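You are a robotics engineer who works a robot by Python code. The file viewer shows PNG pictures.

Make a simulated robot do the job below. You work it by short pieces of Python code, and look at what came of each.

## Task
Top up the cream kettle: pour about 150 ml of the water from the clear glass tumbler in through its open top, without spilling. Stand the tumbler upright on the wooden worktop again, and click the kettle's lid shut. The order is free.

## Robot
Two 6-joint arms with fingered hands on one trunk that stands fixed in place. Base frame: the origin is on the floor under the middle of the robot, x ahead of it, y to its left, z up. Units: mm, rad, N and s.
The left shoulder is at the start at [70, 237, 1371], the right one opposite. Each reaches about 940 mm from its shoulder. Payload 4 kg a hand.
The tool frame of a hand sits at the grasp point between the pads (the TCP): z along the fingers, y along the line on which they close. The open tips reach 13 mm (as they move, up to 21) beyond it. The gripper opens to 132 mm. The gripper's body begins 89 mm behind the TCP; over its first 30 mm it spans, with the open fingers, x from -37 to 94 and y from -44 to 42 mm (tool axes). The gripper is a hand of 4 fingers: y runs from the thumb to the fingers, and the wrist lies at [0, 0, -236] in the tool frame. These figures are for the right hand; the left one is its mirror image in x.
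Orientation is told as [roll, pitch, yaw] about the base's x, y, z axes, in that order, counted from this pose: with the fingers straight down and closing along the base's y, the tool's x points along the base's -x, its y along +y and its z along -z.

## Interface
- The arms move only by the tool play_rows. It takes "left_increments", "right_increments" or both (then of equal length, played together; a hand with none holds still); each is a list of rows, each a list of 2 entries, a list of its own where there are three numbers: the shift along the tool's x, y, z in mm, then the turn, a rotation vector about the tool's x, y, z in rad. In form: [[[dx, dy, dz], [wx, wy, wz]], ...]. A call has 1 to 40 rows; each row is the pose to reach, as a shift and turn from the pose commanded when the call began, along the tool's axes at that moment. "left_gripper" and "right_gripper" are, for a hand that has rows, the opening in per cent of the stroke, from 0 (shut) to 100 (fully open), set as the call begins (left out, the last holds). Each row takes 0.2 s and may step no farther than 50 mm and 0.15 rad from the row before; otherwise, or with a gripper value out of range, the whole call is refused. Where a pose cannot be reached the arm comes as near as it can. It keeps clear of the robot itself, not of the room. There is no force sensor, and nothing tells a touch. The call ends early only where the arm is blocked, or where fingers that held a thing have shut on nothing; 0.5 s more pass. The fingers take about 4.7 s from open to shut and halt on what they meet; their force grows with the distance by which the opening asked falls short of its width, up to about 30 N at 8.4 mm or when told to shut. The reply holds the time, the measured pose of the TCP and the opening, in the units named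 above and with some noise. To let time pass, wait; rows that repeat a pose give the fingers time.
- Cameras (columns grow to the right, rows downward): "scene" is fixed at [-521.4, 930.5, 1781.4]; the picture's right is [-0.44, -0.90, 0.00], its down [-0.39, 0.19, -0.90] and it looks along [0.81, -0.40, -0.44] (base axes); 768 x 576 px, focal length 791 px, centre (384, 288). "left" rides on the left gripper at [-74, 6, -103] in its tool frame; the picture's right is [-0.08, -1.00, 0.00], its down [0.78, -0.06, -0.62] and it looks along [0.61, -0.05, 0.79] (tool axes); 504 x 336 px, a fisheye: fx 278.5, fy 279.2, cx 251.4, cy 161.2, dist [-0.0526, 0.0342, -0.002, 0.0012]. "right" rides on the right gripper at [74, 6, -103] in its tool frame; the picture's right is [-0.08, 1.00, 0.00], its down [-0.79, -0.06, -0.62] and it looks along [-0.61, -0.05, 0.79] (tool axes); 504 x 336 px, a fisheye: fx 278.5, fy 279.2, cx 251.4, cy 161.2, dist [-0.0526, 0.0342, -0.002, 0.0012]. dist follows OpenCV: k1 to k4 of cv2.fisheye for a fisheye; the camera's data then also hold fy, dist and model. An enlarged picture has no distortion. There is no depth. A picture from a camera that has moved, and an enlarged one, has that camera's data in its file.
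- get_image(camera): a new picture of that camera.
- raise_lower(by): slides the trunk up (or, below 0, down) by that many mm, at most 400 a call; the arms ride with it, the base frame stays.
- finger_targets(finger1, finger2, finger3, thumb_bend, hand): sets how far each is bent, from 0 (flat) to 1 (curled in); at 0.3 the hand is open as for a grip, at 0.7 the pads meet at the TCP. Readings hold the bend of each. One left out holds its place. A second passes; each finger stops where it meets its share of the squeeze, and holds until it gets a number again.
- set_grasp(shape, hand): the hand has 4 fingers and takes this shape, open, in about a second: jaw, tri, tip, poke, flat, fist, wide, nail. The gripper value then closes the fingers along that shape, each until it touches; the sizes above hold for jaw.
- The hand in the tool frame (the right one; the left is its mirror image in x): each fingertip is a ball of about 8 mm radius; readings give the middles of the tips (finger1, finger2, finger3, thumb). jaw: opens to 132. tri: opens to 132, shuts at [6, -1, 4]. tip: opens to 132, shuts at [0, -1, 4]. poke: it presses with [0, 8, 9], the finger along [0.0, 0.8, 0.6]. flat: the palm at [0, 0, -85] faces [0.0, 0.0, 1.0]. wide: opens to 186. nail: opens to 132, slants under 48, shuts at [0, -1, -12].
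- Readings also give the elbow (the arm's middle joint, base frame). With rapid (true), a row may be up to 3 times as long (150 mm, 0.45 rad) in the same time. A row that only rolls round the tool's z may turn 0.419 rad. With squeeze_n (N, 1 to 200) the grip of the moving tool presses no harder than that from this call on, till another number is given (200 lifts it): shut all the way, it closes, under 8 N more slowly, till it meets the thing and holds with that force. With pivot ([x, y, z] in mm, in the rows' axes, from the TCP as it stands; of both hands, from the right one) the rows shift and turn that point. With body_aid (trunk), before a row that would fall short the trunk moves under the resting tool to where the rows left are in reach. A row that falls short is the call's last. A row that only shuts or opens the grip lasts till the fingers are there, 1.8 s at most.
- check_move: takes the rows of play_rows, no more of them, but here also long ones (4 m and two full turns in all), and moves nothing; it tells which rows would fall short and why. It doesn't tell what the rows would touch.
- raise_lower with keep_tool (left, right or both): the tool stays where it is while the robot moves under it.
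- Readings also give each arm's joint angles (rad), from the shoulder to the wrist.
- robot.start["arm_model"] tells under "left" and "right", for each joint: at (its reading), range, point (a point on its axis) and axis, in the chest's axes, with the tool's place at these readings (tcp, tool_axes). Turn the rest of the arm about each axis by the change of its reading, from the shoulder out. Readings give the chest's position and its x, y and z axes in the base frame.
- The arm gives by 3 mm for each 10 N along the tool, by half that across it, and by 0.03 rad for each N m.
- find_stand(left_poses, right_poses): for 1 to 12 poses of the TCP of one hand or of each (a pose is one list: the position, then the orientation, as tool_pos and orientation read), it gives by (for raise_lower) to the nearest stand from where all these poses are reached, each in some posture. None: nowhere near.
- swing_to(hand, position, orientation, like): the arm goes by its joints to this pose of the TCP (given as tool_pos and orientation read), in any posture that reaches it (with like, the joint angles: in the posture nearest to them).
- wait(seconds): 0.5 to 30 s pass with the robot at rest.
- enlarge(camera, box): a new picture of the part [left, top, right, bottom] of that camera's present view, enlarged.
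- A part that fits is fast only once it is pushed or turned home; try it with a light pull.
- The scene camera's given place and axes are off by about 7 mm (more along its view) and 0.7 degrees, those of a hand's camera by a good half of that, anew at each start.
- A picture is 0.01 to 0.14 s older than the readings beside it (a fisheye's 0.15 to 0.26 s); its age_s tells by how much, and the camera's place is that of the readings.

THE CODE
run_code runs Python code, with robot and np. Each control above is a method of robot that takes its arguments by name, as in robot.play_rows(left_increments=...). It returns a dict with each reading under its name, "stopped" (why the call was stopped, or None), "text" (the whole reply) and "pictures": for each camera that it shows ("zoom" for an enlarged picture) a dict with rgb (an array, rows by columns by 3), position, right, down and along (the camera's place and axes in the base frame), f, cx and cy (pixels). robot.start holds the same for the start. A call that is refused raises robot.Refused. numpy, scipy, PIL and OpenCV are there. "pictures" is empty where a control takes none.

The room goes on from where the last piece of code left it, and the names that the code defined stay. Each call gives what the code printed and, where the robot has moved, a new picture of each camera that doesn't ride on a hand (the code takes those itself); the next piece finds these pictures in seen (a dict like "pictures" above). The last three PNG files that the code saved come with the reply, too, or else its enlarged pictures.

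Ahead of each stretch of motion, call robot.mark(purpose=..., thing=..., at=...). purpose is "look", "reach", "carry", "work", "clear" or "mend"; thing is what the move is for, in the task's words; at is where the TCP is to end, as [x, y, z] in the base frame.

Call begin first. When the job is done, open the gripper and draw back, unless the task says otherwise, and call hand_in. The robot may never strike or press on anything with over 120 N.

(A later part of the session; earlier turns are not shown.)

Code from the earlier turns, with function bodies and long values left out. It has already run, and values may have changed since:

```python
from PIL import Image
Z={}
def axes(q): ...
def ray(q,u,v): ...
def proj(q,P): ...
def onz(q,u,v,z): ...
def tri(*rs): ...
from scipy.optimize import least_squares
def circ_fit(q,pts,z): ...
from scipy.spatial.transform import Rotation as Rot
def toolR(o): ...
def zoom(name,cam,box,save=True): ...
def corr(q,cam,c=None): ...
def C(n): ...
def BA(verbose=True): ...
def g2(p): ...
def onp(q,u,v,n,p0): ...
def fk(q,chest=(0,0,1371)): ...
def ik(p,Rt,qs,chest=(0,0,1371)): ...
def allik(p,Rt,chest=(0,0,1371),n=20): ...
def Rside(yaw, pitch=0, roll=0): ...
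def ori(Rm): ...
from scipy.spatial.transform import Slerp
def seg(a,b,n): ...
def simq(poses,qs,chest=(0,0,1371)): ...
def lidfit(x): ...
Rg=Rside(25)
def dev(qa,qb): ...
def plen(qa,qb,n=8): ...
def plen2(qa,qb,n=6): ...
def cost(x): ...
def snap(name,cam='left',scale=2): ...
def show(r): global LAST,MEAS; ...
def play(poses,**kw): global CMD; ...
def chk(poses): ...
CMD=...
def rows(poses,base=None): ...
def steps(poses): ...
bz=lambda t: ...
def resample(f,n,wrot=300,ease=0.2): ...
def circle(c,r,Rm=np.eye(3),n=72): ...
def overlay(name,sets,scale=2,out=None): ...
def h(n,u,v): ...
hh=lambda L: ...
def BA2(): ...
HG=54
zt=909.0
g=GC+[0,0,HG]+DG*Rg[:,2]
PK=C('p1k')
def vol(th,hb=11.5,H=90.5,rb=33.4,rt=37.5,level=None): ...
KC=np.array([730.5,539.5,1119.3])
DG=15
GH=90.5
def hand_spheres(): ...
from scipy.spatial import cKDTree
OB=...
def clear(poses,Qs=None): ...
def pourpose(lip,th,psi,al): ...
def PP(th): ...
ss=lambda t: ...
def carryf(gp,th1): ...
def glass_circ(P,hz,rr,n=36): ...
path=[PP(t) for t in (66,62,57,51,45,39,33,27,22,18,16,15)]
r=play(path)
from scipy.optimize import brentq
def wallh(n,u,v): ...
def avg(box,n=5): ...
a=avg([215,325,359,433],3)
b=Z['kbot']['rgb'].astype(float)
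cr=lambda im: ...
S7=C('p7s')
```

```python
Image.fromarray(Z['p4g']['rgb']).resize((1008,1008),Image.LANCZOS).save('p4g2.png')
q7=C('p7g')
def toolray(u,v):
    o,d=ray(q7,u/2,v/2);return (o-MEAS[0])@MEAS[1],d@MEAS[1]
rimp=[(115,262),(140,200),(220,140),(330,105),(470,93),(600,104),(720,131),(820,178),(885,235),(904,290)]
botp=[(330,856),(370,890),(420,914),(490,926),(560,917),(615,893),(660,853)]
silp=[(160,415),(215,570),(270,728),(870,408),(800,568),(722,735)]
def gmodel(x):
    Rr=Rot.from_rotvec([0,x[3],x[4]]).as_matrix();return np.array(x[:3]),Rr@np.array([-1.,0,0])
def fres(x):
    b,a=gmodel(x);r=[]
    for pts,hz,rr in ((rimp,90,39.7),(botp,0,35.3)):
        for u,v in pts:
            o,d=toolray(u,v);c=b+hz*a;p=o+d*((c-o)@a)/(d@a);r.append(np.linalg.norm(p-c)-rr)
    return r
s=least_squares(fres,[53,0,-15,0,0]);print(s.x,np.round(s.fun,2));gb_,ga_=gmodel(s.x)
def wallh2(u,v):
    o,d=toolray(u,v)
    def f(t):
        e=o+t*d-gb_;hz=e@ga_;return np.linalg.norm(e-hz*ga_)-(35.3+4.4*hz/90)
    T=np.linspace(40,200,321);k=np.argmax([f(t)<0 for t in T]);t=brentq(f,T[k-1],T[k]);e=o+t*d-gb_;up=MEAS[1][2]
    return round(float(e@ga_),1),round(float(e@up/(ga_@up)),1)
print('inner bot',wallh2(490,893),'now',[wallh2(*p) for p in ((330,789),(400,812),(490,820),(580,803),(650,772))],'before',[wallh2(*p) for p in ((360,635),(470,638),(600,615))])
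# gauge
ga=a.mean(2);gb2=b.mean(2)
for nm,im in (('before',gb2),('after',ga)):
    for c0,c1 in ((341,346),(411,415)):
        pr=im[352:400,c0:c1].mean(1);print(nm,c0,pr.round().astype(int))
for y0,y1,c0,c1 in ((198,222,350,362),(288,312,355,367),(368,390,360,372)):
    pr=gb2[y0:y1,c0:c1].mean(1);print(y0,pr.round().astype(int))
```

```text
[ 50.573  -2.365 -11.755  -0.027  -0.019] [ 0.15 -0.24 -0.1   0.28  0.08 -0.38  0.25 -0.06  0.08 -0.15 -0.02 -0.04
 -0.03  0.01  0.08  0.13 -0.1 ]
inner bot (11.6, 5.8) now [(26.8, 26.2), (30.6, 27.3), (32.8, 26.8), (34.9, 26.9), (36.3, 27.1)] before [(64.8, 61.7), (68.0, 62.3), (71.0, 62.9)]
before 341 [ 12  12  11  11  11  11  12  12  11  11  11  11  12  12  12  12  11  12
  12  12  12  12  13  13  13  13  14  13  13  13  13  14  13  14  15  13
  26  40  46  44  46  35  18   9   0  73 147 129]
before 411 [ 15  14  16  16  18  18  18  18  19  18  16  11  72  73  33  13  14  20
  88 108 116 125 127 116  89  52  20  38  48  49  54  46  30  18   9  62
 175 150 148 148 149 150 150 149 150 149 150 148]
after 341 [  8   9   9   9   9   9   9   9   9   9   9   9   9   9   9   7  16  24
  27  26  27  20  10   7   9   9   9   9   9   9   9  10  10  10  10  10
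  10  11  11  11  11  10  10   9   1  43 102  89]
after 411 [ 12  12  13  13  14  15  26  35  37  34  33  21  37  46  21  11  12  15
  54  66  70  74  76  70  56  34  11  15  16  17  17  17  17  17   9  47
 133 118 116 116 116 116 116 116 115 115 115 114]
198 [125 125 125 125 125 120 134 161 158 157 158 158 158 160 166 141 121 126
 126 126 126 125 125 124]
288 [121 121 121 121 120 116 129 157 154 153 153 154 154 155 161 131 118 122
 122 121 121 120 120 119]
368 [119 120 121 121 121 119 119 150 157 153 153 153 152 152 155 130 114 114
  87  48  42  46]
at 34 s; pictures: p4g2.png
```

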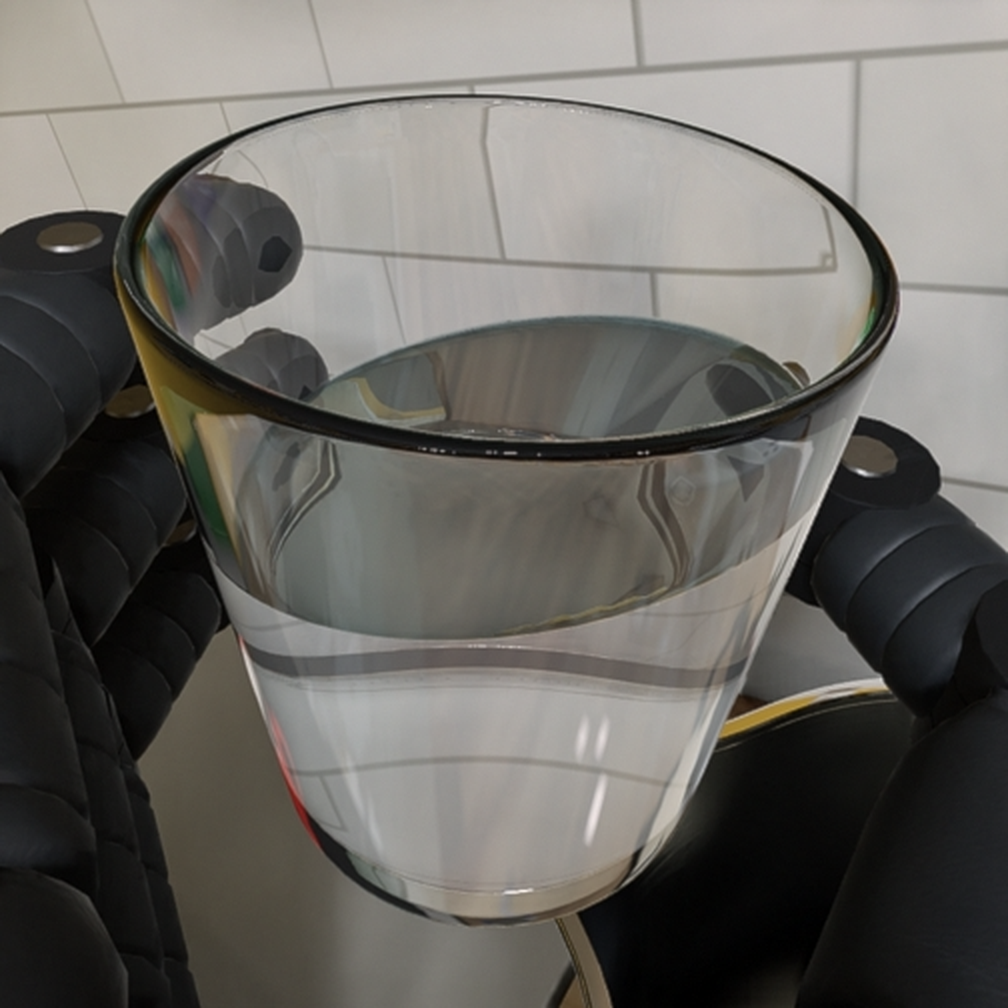

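```python
gset=g+[0,0,-0.5]
cf=carryf(gset,15)
path=resample(lambda t:cf(1-t),27,ease=0.3);path[-1]=(gset,Rg)
Qs,es=simq(path,np.array(LAST['left_joint angles']));c_=clear(path,Qs);print(es.max(),c_,steps(path)[0])
if chk(path) and min(v[0] for v in c_.values())>14:
    robot.mark(purpose='carry',thing='clear glass tumbler, back onto the wooden worktop',at=[float(x) for x in gset.round()])
    r=play(path);print(r['left_fingertips'])
    zoom('p8g','left',[110,45,370,305],save=False);overlay('p8g',[]);zoom('p8s','scene',[320,385,512,529])
```

```text
2.972863836416547e-09 {'kettle': (18.9, 'glass', 0), 'lid': (15.6, 'thumb', 5), 'mw': (48.1, 'finger', 1), 'mug': (39.5, 'finger', 19)} [ 2.  7. 11. 14. 16. 17. 18. 18. 19. 21. 23. 23. 23. 23. 23. 23. 23. 23.
 23. 22. 21. 20. 18. 14. 11.  7.  2.]
every row is in reach
left fingertips at the last pose, as now bent (base frame): [[439.0, 489.0, 986.0], [440.0, 487.0, 963.0], [440.0, 487.0, 940.0], [471.0, 417.0, 963.0]]
stopped None t 40.8 pos [451.7, 449.3, 962.7] err [-0.1 -0.7  0.2] [ 0.02  0.45 -0.08] open 59.8 q [-0.585, 0.428, 0.0, 1.918, 1.569, 0.63, 0.447] chest [0.7, 0.1, 1369.4]
[[-22.9, 41.2, 4.9], [0.1, 39.2, 4.6], [23.3, 37.3, 5.2], [0.1, -37.7, 2.7]]
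at 41 s; pictures: scene, p8g_o.png, p8s.png
```

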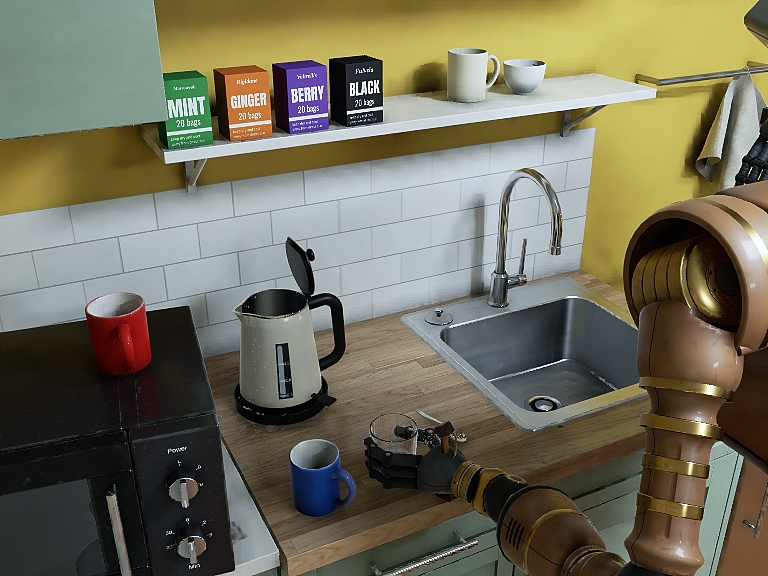

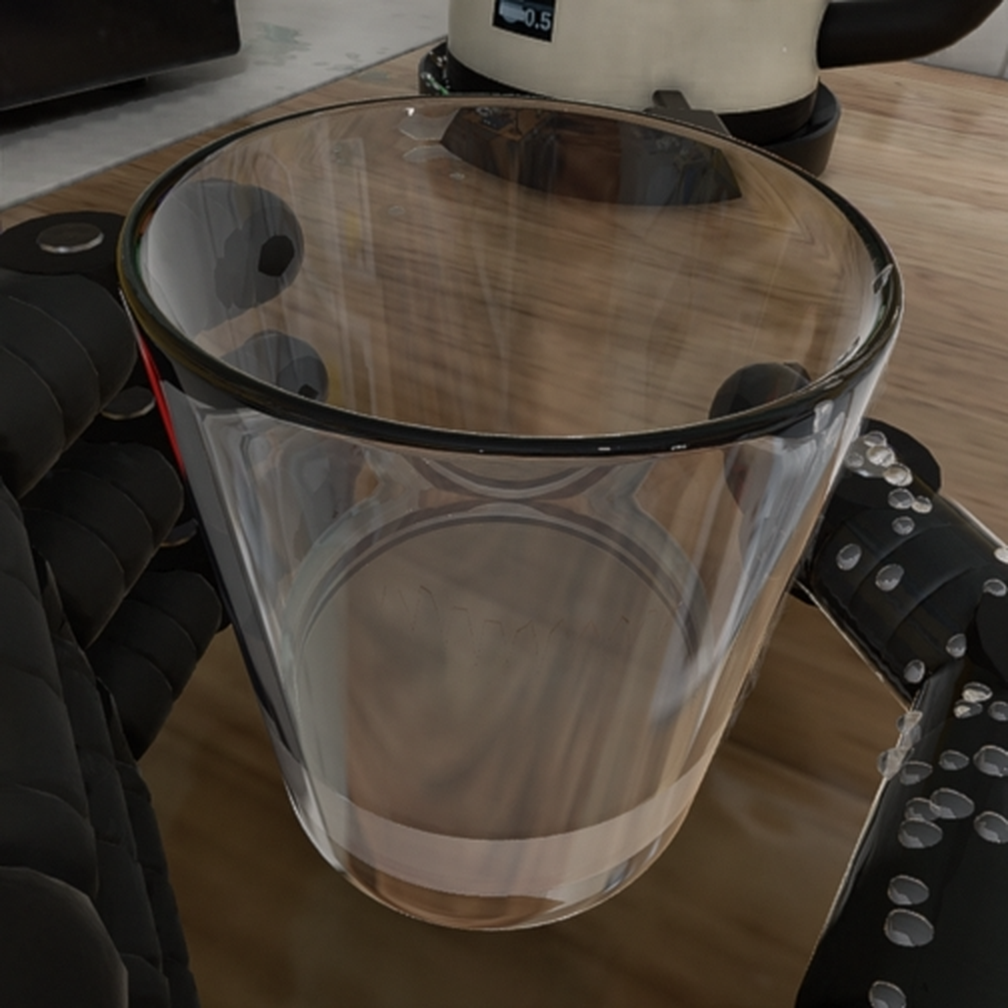

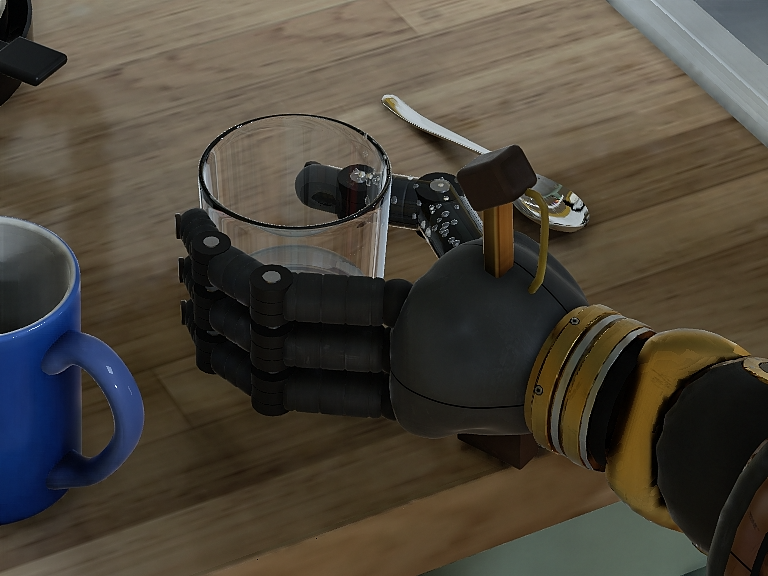

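```python
K=C('ktop')
print('far corner',tri(ray(K,365,56),ray(C('p4k'),805/2,14/2)),'plug far',tri(ray(K,353,81),ray(C('p4k'),717/2,75/2)))
for nm,u,v in (('knob',484,154),('knob top',503,150),('hinge',459,364),('near corner',459,142)):
    print(nm,onp(K,u,v,[1,0,0],KC if nm!='near corner' else KC-[42,0,0]))
print('knob p1k',onp(PK,640/2,52/2,[1,0,0],KC),onp(PK,657/2,5/2,[1,0,0],KC),'dome',onp(PK,617/2,50/2,[1,0,0],KC))
qn=np.array(LAST['left_joint angles'])
up=(g+[10,-15,125],Rside(25,5));qu,e=ik(*up,qn);print('up',qu,e)
for p,ps,pi_ in (([728,430,1240],30,30),([728,430,1240],45,35),([730,570,1140],30,55),([730,570,1140],45,55)):
    for q in allik(np.array(p,float),Rside(ps,pi_),n=10): print(p,ps,pi_,q.round(2),fk(q)[2][3].round(),fk(q)[2][5].round())
```

```text
far corner (array([ 760.767,  495.139, 1231.268]), [0.7, 0.7]) plug far (array([ 747.382,  504.366, 1228.731]), [0.8, 0.8])
knob [ 730.5    465.497 1201.012]
knob top [ 730.5    458.509 1201.148]
hinge [ 730.5    478.385 1123.552]
near corner [ 688.5    489.668 1226.438]
knob p1k [ 730.5    464.486 1189.556] [ 730.5    461.863 1202.351] dome [ 730.5    473.714 1190.008]
up [-0.634  0.753  0.     2.334  2.247  0.93  -0.039] 6.9208900501213456e-12
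[728, 430, 1240] 30 30 [ 0.66  0.29  0.    1.78 -0.17 -1.49  1.96] [ 305.  339. 1119.] [ 551.  328. 1358.]
[728, 430, 1240] 45 35 [ 0.78  0.15  0.    1.64 -0.46 -1.62  2.07] [ 341.  292. 1141.] [ 591.  293. 1376.]
[728, 430, 1240] 45 35 [ 0.78  0.15  0.    1.64  2.68  1.62 -1.07] [ 341.  292. 1141.] [ 591.  293. 1376.]
[730, 570, 1140] 30 55 [ 0.82  0.56  0.    1.24  0.25 -1.51  1.85] [ 312.  428. 1186.] [ 613.  502. 1334.]
[730, 570, 1140] 45 55 [ 0.86  0.48  0.    1.2   0.03 -1.57  2.07] [ 331.  403. 1189.] [ 634.  474. 1334.]
at 41 s; pictures: none, as the robot has not moved
```

```python
for p,ps,pi_ in (([704,440,1215],50,20),([704,560,1140],60,40),([704,560,1140],70,45),([704,560,1140],60,35)):
    q,e=ik(np.array(p,float),Rside(ps,pi_),[0.7,0.2,0,1.5,2.6,1.5,-1]);print(p,ps,pi_,q.round(2),round(e,3))
mid=np.array([505,425,1135.])
b=[gset,gset+[-8,-4,90],gset+[0,-8,150],mid]
f=lambda t:((1-t)**3*b[0]+3*t*(1-t)**2*b[1]+3*t*t*(1-t)*b[2]+t**3*b[3],Rside(25+8*ss((t-0.4)/0.6),4*ss((t-0.4)/0.6)))
path=resample(f,10,ease=0.25);Qs,es=simq(path,qn);print(es.max(),Qs[-1],Qs[:,3].max())
if chk(path):
    robot.mark(purpose='clear',thing='clear glass tumbler',at=mid.tolist())
    r=play([(gset,Rg)],left_gripper=82)
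    if r['left_opening']>95:
        play(path)
        robot.mark(purpose='reach',thing="kettle's lid",at=[704,455,1210])
        r=robot.set_grasp(shape='poke',hand='left');show(r);print(r['left_fingertips'],r['left_bend'])
        snap('p9');zoom('p9s','scene',[330,270,490,390]);zoom('glass2','scene',[328,400,456,496])
```

```text
[704, 440, 1215] 50 20 [ 0.57  0.1   0.    1.74  2.41  1.37 -0.94] 0.0
[704, 560, 1140] 60 40 [ 0.7   0.38  0.    1.41  2.8   1.54 -0.79] 0.0
[704, 560, 1140] 70 45 [ 0.82  0.34  0.    1.25  2.72  1.64 -0.68] 0.0
[704, 560, 1140] 60 35 [ 0.66  0.37  0.    1.44  2.72  1.48 -0.76] 0.0
3.1876808935465463e-09 [-0.339  0.438  0.     2.346  2.368  0.984 -0.501] 2.357306405387336
every row is in reach
left fingertips at the last pose, as now bent (base frame): [[488.0, 463.0, 1158.0], [488.0, 460.0, 1135.0], [487.0, 459.0, 1112.0], [528.0, 395.0, 1135.0]]
stopped None t 42.6 pos [452.1, 449.3, 962.2] err [ 0.3 -0.7 -0.3] [-0.15 -0.05 -0.13] open 107.9 q [-0.581, 0.424, 0.0, 1.911, 1.553, 0.63, 0.466] chest [0.4, -0.1, 1369.4]
stopped None t 45.0 pos [505.9, 425.4, 1135.8] err [0.9 0.4 0.8] [ 0.02 -0.12 -0.17] open 108.1 q [-0.339, 0.438, 0.0, 2.347, 2.365, 0.981, -0.501] chest [0.3, 0.2, 1369.4]
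stopped None t 46.6 pos [505.8, 425.2, 1135.6] err [0.8 0.2 0.6] [ 0.03 -0.12 -0.11] open 0.1 q [-0.34, 0.438, 0.0, 2.347, 2.365, 0.981, -0.497] chest [0.5, -0.2, 1369.4]
[[-22.9, 10.5, -31.9], [0.3, 14.0, -28.2], [22.8, 10.3, -32.1], [-0.4, 0.4, 3.0]] [0.81, 0.77, 0.81, 0.88]
at 47 s; pictures: scene, p9.png, p9s.png, glass2.png
```

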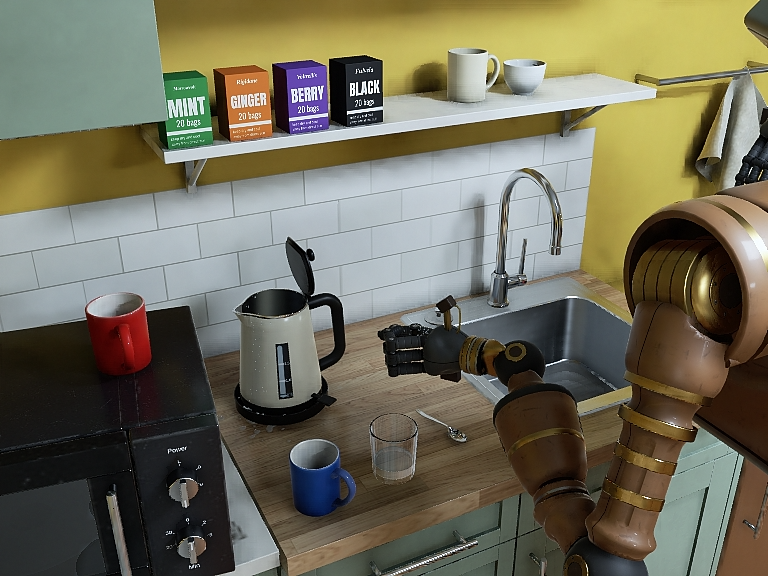

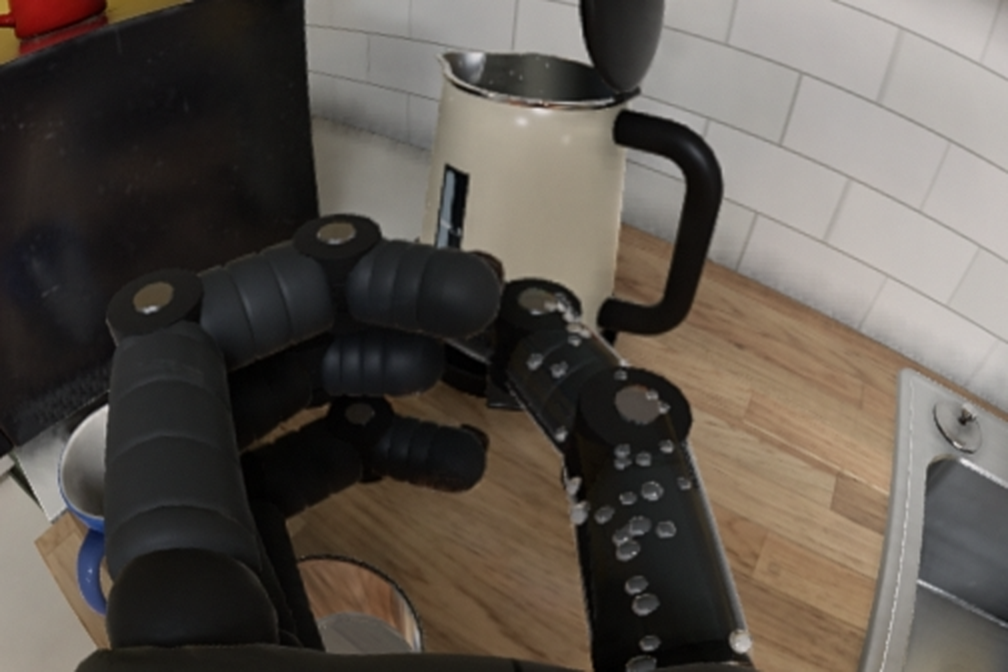

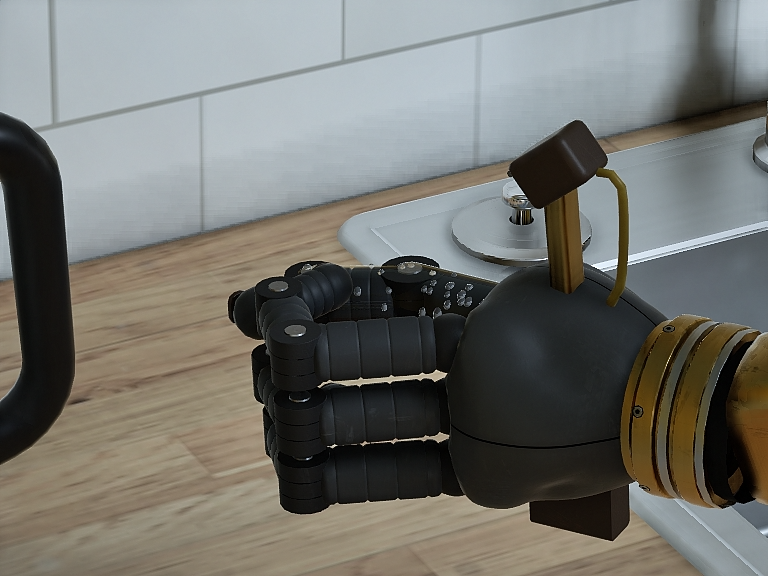

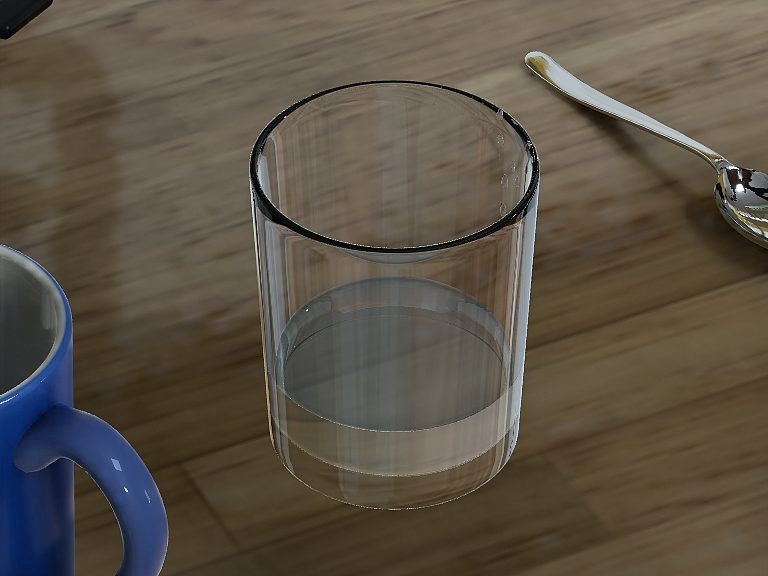

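```python
zoom('p9k','left',[190,0,430,130],save=False);overlay('p9k',[circle(KC,60.5)])
zoom('p9l','left',[170,0,450,2],save=False);overlay('p9l',[circle(KC,60.5),circle([730.5,465.5,1201],12,Rot.from_euler('x',83,degrees=True).as_matrix(),16)])
zoom('ktop2','scene',[220,226,364,334]);
```

```text
at 47 s; pictures: p9k_o.png, p9l_o.png, ktop2.png
```

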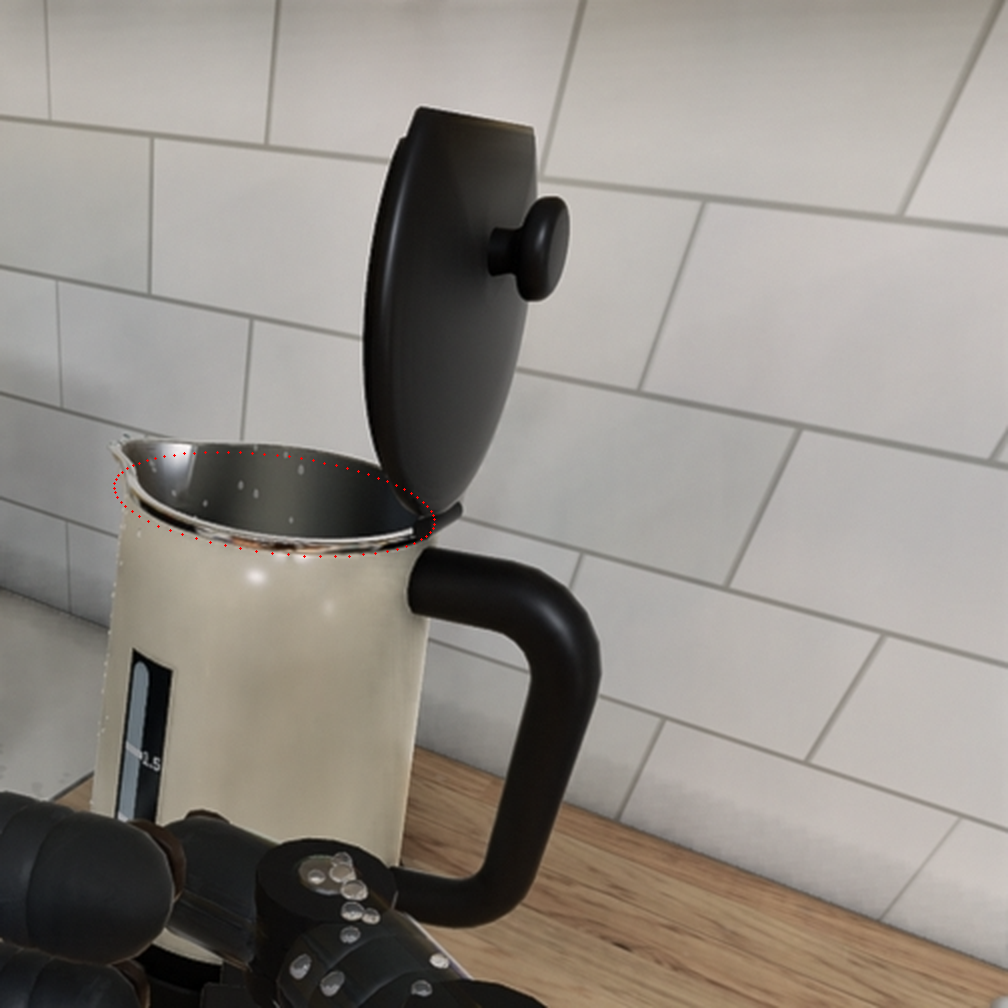

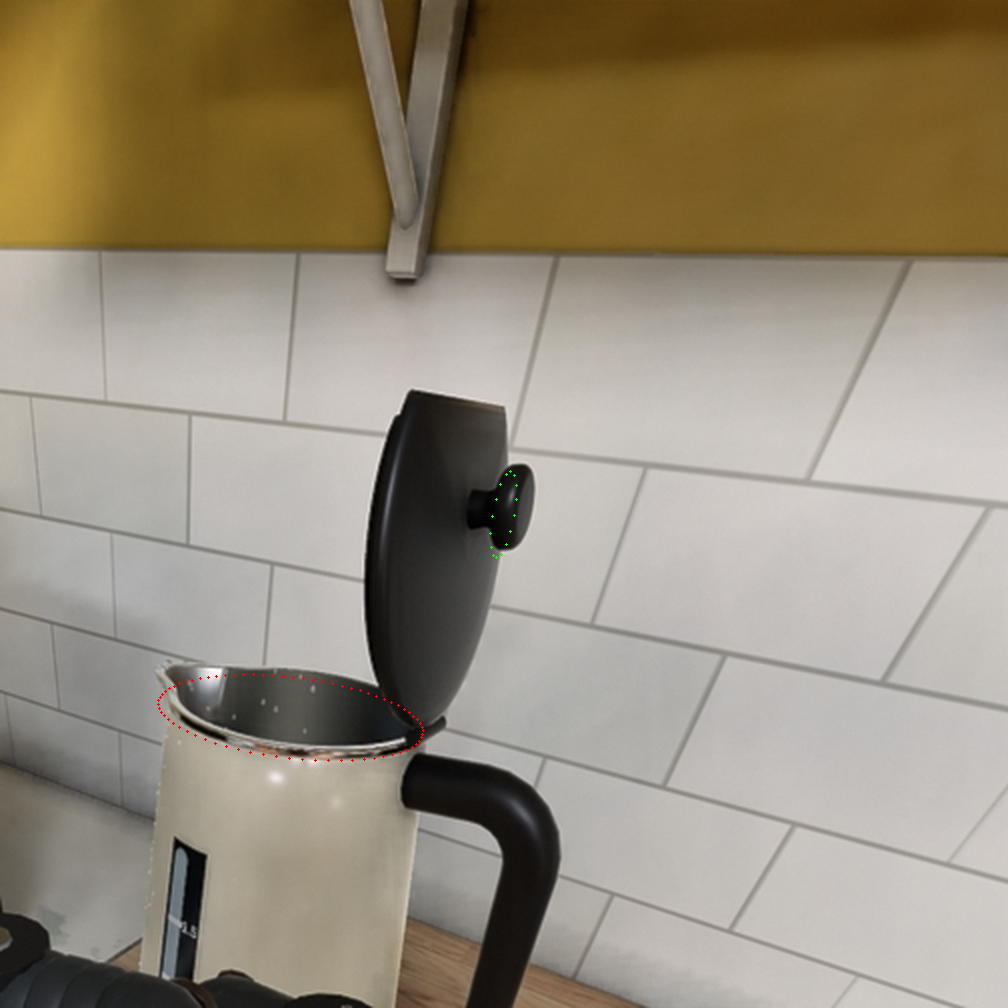

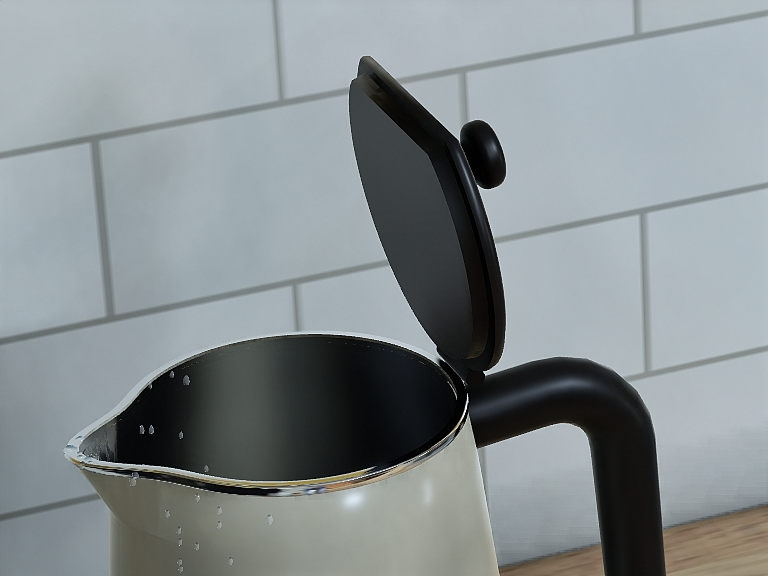

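```python
PK9=C('p9k');K=C('ktop2')
for nm,a_,b_ in (('knob',(484,154),(544,248)),('near',(457,141),(423,107)),('far',(368,56),(532,126)),('hn',(475,378),(422,526)),('hf',(442,349),(456,510)),('spout',(65,452),(110,443))):
    print(nm,*tri(ray(K,*a_),ray(PK9,b_[0]/2,b_[1]/2)))
print('knob base',onp(PK9,497/2,251/2,[1,0,0],KC),'top',onp(PK9,560/2,247/2,[1,0,0],KC))
HI=np.array([729.5,478.5,1124.5])
def lidpt(x,r,n,ang):
    a=np.radians(ang);return HI+np.stack([x+0*r,r*np.cos(a)-n*np.sin(a),r*np.sin(a)+n*np.cos(a)],-1)
LP=np.array([(rr*np.cos(a),60+rr*np.sin(a),10-6*(rr/60)**2) for rr in range(0,61,2) for a in np.linspace(0,6.283,max(4,3*rr)) if rr*np.sin(a)<43.5])
KP=np.array([(rr*np.cos(a),75+rr*np.sin(a),23.5+s_*5.5*np.sqrt(1-(rr/12)**3)) for rr in (0,3,6,8,10,11,12) for a in np.linspace(0,6.283,30) for s_ in (1,-1)])
TL=cKDTree(LP);TK=cKDTree(KP)
S_=[]
for x in (-23,0,23):
    J=np.array([[x,29,-90],[x,56,-45],[x,33,-25],[x,10.5,-32]],float)
    for a_,b_ in zip(J,J[1:]):
        for t in np.linspace(0,1,5): S_.append(('finger',a_*(1-t)+b_*t,10))
J=np.array([[0,-29,-90],[0,-35,-40],[0,-18,-11],[0,0.4,3]],float)
for k,(a_,b_) in enumerate(zip(J,J[1:])):
    for t in np.linspace(0,1,5): S_.append(('tip' if k==2 and t==1 else 'thumb',a_*(1-t)+b_*t,10 if k<2 else 8.3))
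S_+=[('palm',np.array([0,0,-118.]),46),('cam',np.array([-80,3,-113.]),20),('box',np.array([28,0,-127.]),27),('wrist',np.array([0,0,-175.]),38)]
PN=np.array([s[0] for s in S_]);PPt=np.array([s[1] for s in S_]);PR=np.array([s[2] for s in S_])
hand_h=cKDTree(np.array([[729.5,y,1106] for y in range(410,480,4)]))
def liddist(P,ang):
    W=P[0]+PPt@P[1].T;e=W-HI;a=np.radians(ang);Lc=np.c_[e[:,0],e[:,1]*np.cos(a)+e[:,2]*np.sin(a),-e[:,1]*np.sin(a)+e[:,2]*np.cos(a)]
    out={}
    for nm,d in (('dome',TL.query(Lc)[0]-PR),('knob',TK.query(Lc)[0]-PR),('kettle',OB['kettle'].query(W)[0]-PR),('handle',hand_h.query(W)[0]-PR-14)):
        out[nm]={k:round(float(d[PN==k].min())) for k in ('tip','thumb','finger','box')} if nm in('dome','knob') else round(float(d.min()))
    return out
def pushpose(ang,x,r,n,ps,pi_,rz=0):
    Rm=Rside(ps,pi_)@Rot.from_euler('z',rz,degrees=True).as_matrix()
    return lidpt(np.array(x,float),np.array(r,float),np.array(n,float),ang)-Rm@np.array([0,0.4,3]),Rm
for x,rr,n in ((0,75,37.3),(-30,82,16)):
  q=np.array([0.5,0.1,0,1.7,2.4,1.3,-0.9])
  for ang,ps,pi_ in ((83,50,15),(60,54,25),(30,62,38),(0,70,47)):
    P=pushpose(ang,x,rr,n,ps,pi_);q,e=ik(*P,q);print(ang,P[0].round(),q.round(2),round(e,3),liddist(P,ang))
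```

```text
knob [ 731.311  464.353 1202.379] [1.9, 1.9]
near [ 688.798  489.669 1227.977] [1.3, 1.3]
far [ 771.502  490.03  1228.716] [2.1, 2.1]
hn [ 718.934  476.652 1125.28 ] [2.1, 2.1]
hf [ 750.237  476.787 1123.46 ] [2.8, 2.8]
spout [ 731.121  619.803 1121.625] [0.1, 0.1]
knob base [ 730.5    476.372 1201.781] top [ 730.5    458.628 1204.736]
83 [ 728.  448. 1204.] [ 0.57  0.1   0.    1.64  2.33  1.22 -0.85] 0.0 {'dome': {'tip': 19, 'thumb': 25, 'finger': 21, 'box': 111}, 'knob': {'tip': 0, 'thumb': 6, 'finger': 23, 'box': 108}, 'kettle': 72, 'handle': 67}
60 [ 728.  481. 1209.] [ 0.69  0.18  0.    1.56  2.49  1.42 -0.88] 0.0 {'dome': {'tip': 19, 'thumb': 25, 'finger': 24, 'box': 113}, 'knob': {'tip': 0, 'thumb': 5, 'finger': 26, 'box': 109}, 'kettle': 72, 'handle': 77}
30 [ 729.  523. 1196.] [ 0.84  0.27  0.    1.35  2.63  1.6  -0.82] 0.0 {'dome': {'tip': 19, 'thumb': 23, 'finger': 28, 'box': 110}, 'knob': {'tip': 0, 'thumb': 4, 'finger': 29, 'box': 108}, 'kettle': 64, 'handle': 73}
0 [ 729.  551. 1164.] [ 0.95  0.31  0.    1.12  2.7   1.64 -0.7 ] 0.0 {'dome': {'tip': 19, 'thumb': 22, 'finger': 25, 'box': 88}, 'knob': {'tip': 0, 'thumb': 3, 'finger': 27, 'box': 104}, 'kettle': 35, 'handle': 57}
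83 [ 698.  470. 1209.] [ 0.5   0.18  0.    1.76  2.42  1.27 -0.87] 0.0 {'dome': {'tip': 0, 'thumb': 5, 'finger': 12, 'box': 100}, 'knob': {'tip': 12, 'thumb': 8, 'finger': 41, 'box': 112}, 'kettle': 76, 'handle': 84}
60 [ 698.  503. 1205.] [ 0.61  0.27  0.    1.67  2.57  1.46 -0.88] 0.0 {'dome': {'tip': 0, 'thumb': 5, 'finger': 13, 'box': 99}, 'knob': {'tip': 12, 'thumb': 6, 'finger': 39, 'box': 109}, 'kettle': 70, 'handle': 82}
30 [ 699.  539. 1181.] [ 0.74  0.33  0.    1.47  2.7   1.63 -0.81] 0.0 {'dome': {'tip': 0, 'thumb': 4, 'finger': 15, 'box': 93}, 'knob': {'tip': 12, 'thumb': 1, 'finger': 35, 'box': 103}, 'kettle': 52, 'handle': 71}
0 [ 699.  558. 1143.] [ 0.83  0.35  0.    1.26  2.76  1.68 -0.69] 0.0 {'dome': {'tip': 0, 'thumb': 2, 'finger': 10, 'box': 72}, 'knob': {'tip': 12, 'thumb': -3, 'finger': 31, 'box': 98}, 'kettle': 13, 'handle': 54}
at 47 s; pictures: none, as the robot has not moved
```

```python
HI=np.array([730.0,477.5,1124.5])
def PU(ang): return pushpose(ang,-33,80,16,float(np.interp(ang,[0,30,60,90],[68,61,53,47])),float(np.interp(ang,[0,30,60,90],[46,37,24,13])))
print(liddist(PU(0),0))
Pa=CMD;Pb=PU(97);tang=(PU(92)[0]-Pb[0]);tang/=np.linalg.norm(tang)
b=[Pa[0],Pa[0]+[60,-10,40],Pb[0]-45*tang+[-10,0,0],Pb[0]];sl=Slerp([0,1],Rot.from_matrix([Pa[1],Pb[1]]))
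f=lambda t:((1-t)**3*b[0]+3*t*(1-t)**2*b[1]+3*t*t*(1-t)*b[2]+t**3*b[3],sl(float(ss(t))).as_matrix())
app=[f(t) for t in (0.025,0.09,0.19,0.31,0.44,0.57,0.7,0.82,0.92,1)]
arc=[PU(a) for a in (91,86,82,78,73,67,60,53,46,39,32,25,19,13,8,5)]
path=app+arc
print([min(min(v.values()) if isinstance(v,dict) else v for v in liddist(P,83).values()) for P in app],steps(path))
Qs,es=simq(path,np.array(LAST['left_joint angles']));print(es.max(),Qs.min(0),Qs.max(0))
if chk(path+[PU(-6)]):
    robot.mark(purpose='work',thing="push the kettle's lid shut",at=[float(x) for x in PU(0)[0].round()])
    r=play(path,squeeze_n=200);print(r['left_fingertips'])
    snap('p10');zoom('p10s','scene',[220,226,364,334]);
```

```text
{'dome': {'tip': 0, 'thumb': 2, 'finger': 10, 'box': 73}, 'knob': {'tip': 14, 'thumb': 1, 'finger': 35, 'box': 101}, 'kettle': 13, 'handle': 52}
[163, 151, 130, 105, 80, 60, 48, 38, 24, 15] (array([ 6., 15., 24., 30., 33., 31., 28., 21., 15., 11.,  9.,  7.,  6.,
        6.,  7.,  9., 10., 10., 10., 10., 10., 10.,  8.,  8.,  7.,  4.]), array([0.001, 0.006, 0.021, 0.039, 0.053, 0.056, 0.052, 0.038, 0.02 ,
       0.005, 0.   , 0.029, 0.029, 0.029, 0.036, 0.044, 0.051, 0.062,
       0.062, 0.062, 0.062, 0.051, 0.04 , 0.04 , 0.033, 0.02 ]))
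2.4522983571914888e-08 [-0.319  0.098  0.     1.347  2.363  0.986 -0.91 ] [ 0.783  0.428  0.     2.342  2.759  1.665 -0.524]
every row is in reach
left fingertips at the last pose, as now bent (base frame): [[684.0, 555.0, 1174.0], [677.0, 542.0, 1157.0], [672.0, 524.0, 1142.0], [698.0, 558.0, 1132.0]]
stopped None t 52.6 pos [695.8, 553.1, 1149.2] err [-0.7 -0.6 -0.3] [-0.01  0.14 -0.08] open 0.1 q [0.782, 0.358, 0.0, 1.353, 2.763, 1.669, -0.737] chest [0.7, -0.1, 1369.4]
[[-22.6, 9.9, -33.0], [0.8, 11.8, -33.2], [22.7, 11.1, -33.5], [0.4, -0.2, 3.3]]
at 53 s; pictures: scene, p10.png, p10s.png
```

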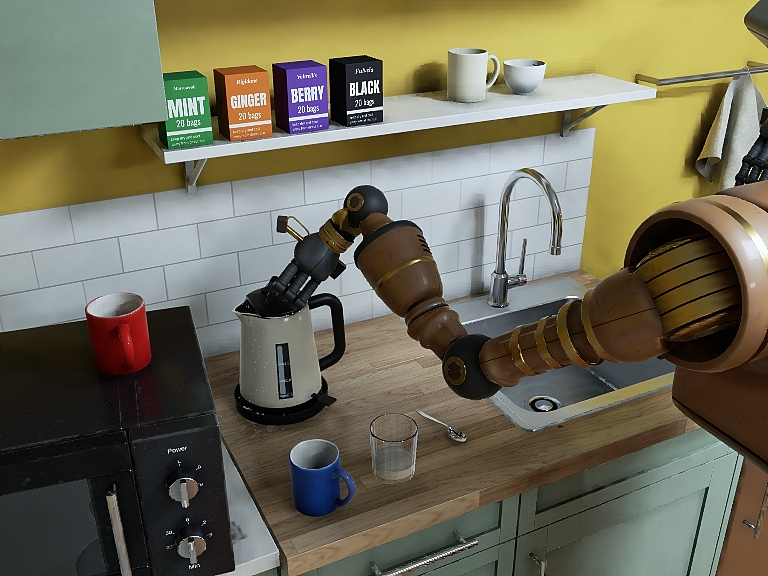

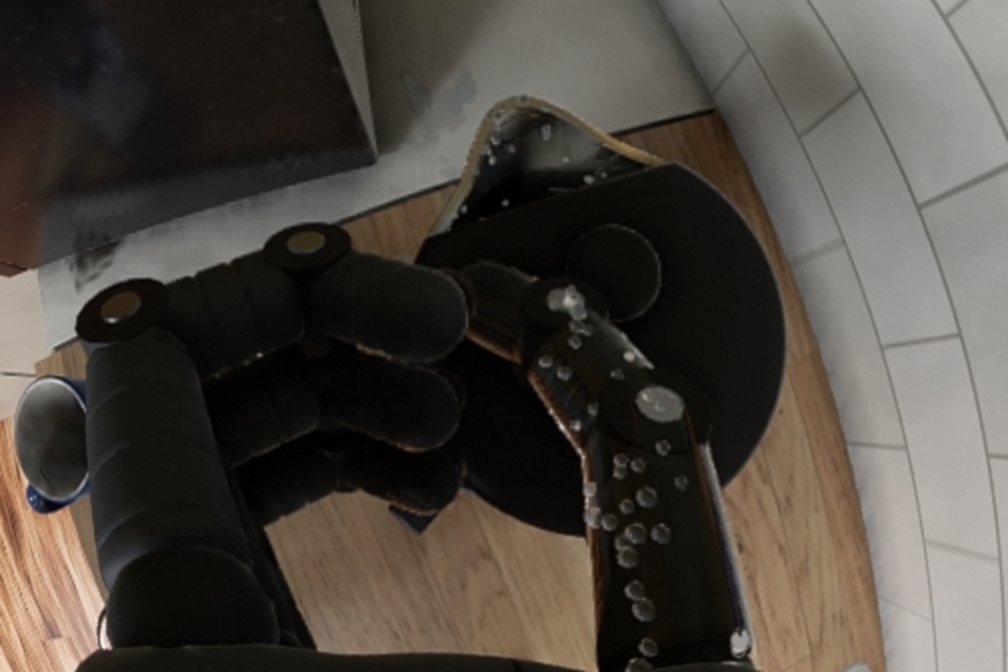

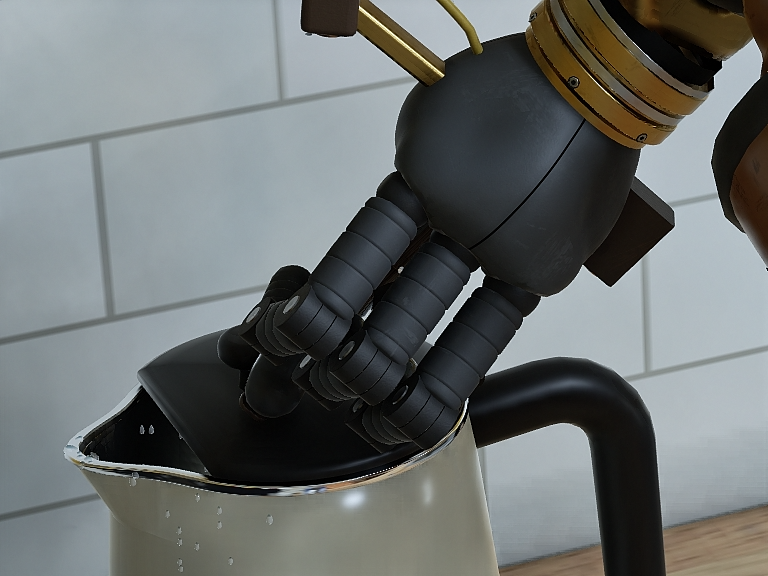

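```python
zoom('lid_a','scene',[232,280,312,340],save=False)
K=C('p10s');print(onp(K,139,373,[1,0,0],[772,0,0]),onp(K,212,466,[1,0,0],[688.5,0,0]))
P0_=CMD
path=[(P0_[0]+np.array([0,0.15*d,-d]),P0_[1]) for d in (3,6,9,11.5,13)]
robot.mark(purpose='work',thing="press the kettle's lid until it clicks",at=[float(x) for x in path[-1][0].round()])
r=play(path);print(r['left_fingertips'])
zoom('lid_b','scene',[232,280,312,340],save=False)
gm=lambda n:(255*(Z[n]['rgb']/255)**0.6).astype(np.uint8)
Image.fromarray(np.vstack([gm('lid_a')[:450],gm('lid_b')[:450]])).save('lidcmp.png');snap('p11')
```

```text
[ 772.     581.082 1124.327] [ 688.5    581.829 1127.428]
stopped None t 54.0 pos [696.8, 553.4, 1143.1] err [ 0.3 -2.2  6.6] [ 0.25 -0.28 -0.19] open 0.1 q [0.77, 0.358, 0.0, 1.346, 2.763, 1.646, -0.724] chest [-1.4, -1.6, 1371.0]
[[-22.6, 9.9, -33.0], [0.8, 11.8, -33.2], [22.7, 11.1, -33.5], [0.3, 1.0, 3.4]]
at 54 s; pictures: scene, lidcmp.png, p11.png
```

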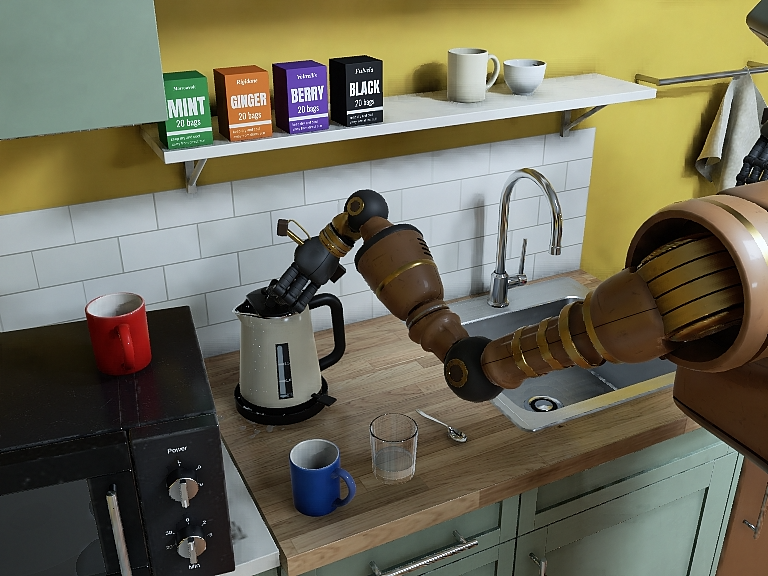

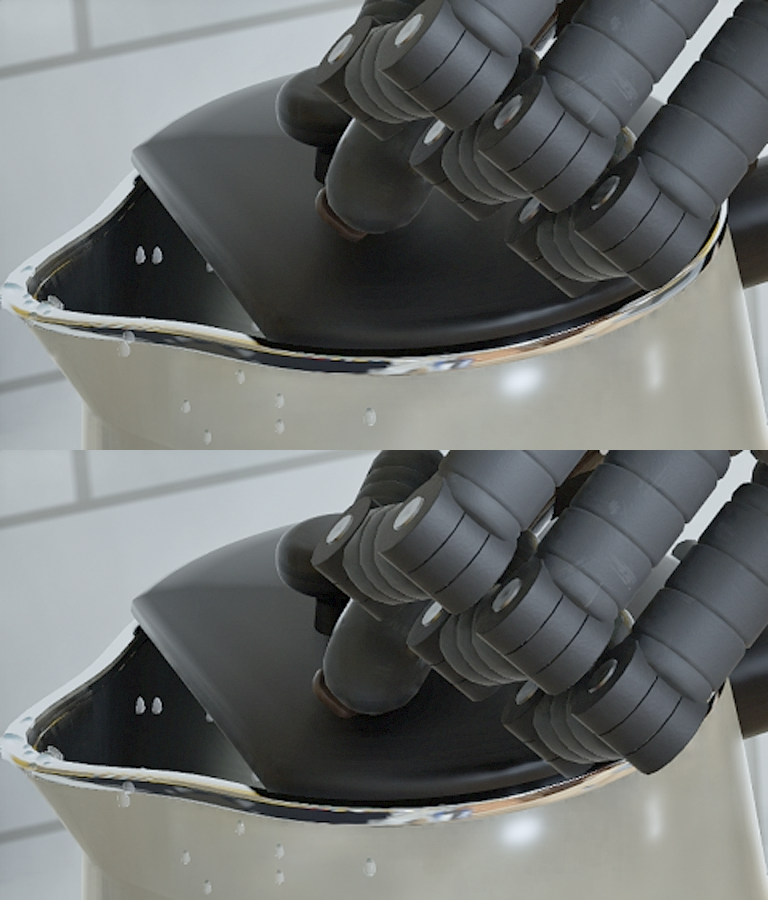

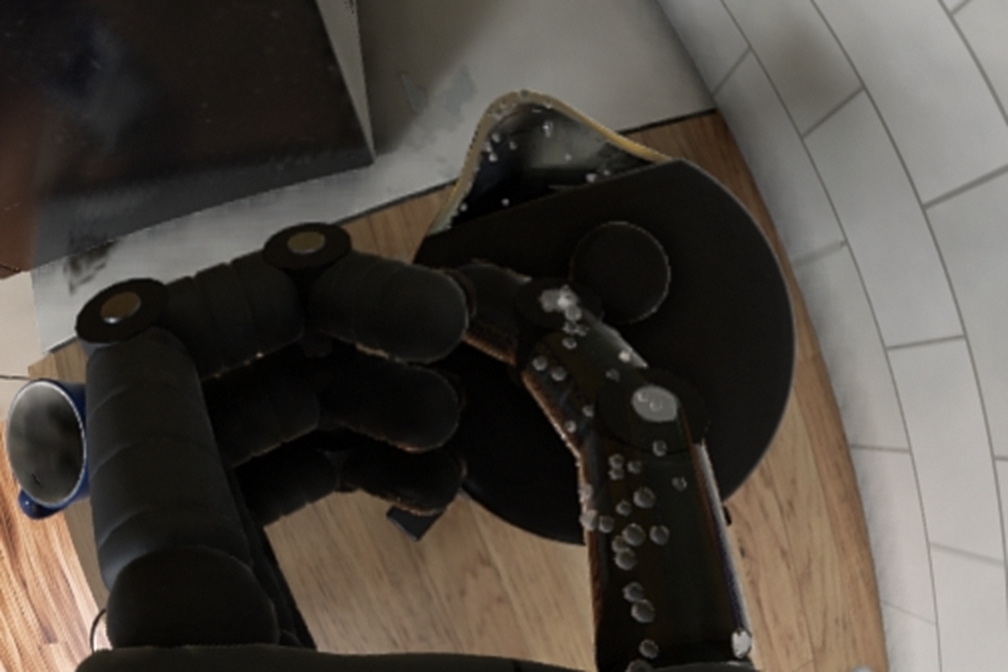

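```python
Pa=CMD;Pb=(np.array([520,415,1170.]),Rside(35,5))
b=[Pa[0],Pa[0]+[-5,-12,80],Pb[0]+[70,45,55],Pb[0]];sl=Slerp([0,1],Rot.from_matrix([Pa[1],Pb[1]]))
f=lambda t:((1-t)**3*b[0]+3*t*(1-t)**2*b[1]+3*t*t*(1-t)*b[2]+t**3*b[3],sl(float(ss((t-0.08)/0.92))).as_matrix())
path=resample(f,15,ease=0.25)
Qs,es=simq(path,np.array(LAST['left_joint angles']));print(es.max(),Qs.max(0),steps(path)[1].max(),[min(min(v.values()) if isinstance(v,dict) else v for v in liddist(P,0).values()) for P in path])
if chk(path):
    robot.mark(purpose='clear',thing="kettle's lid",at=Pb[0].tolist())
    play(path);r=robot.set_grasp(shape='jaw',hand='left');show(r)
    zoom('e1','scene',[224,270,352,366],save=False);Image.fromarray(gm('e1')).save('e1.png')
    zoom('e2','left',[190,0,350,140],save=False);Image.fromarray(gm('e2')).resize((1008,1008),Image.LANCZOS).save('e2.png')
    zoom('e3','scene',[200,270,480,530])
```

```text
5.957895444399261e-10 [ 0.783  0.418  0.     2.383  2.762  1.726 -0.715] 0.089 [1, 16, 37, 50, 60, 69, 79, 89, 101, 113, 127, 143, 160, 172, 177]
every row is in reach
left fingertips at the last pose, as now bent (base frame): [[488.0, 406.0, 1196.0], [486.0, 406.0, 1173.0], [485.0, 404.0, 1150.0], [522.0, 418.0, 1170.0]]
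stopped None t 57.4 pos [519.2, 414.6, 1171.4] err [-0.8 -0.4  1.4] [-0.1   0.11  0.18] open 0.1 q [-0.206, 0.333, 0.0, 2.391, 2.438, 1.075, -0.719] chest [0.5, -0.7, 1371.2]
stopped None t 58.3 pos [519.3, 415.1, 1171.6] err [-0.7  0.1  1.6] [ 0.03 -0.08  0.07] open 131.7 q [-0.204, 0.335, 0.0, 2.391, 2.44, 1.075, -0.719] chest [0.4, -0.5, 1371.2]
at 58 s; pictures: scene, e1.png, e2.png, e3.png
```

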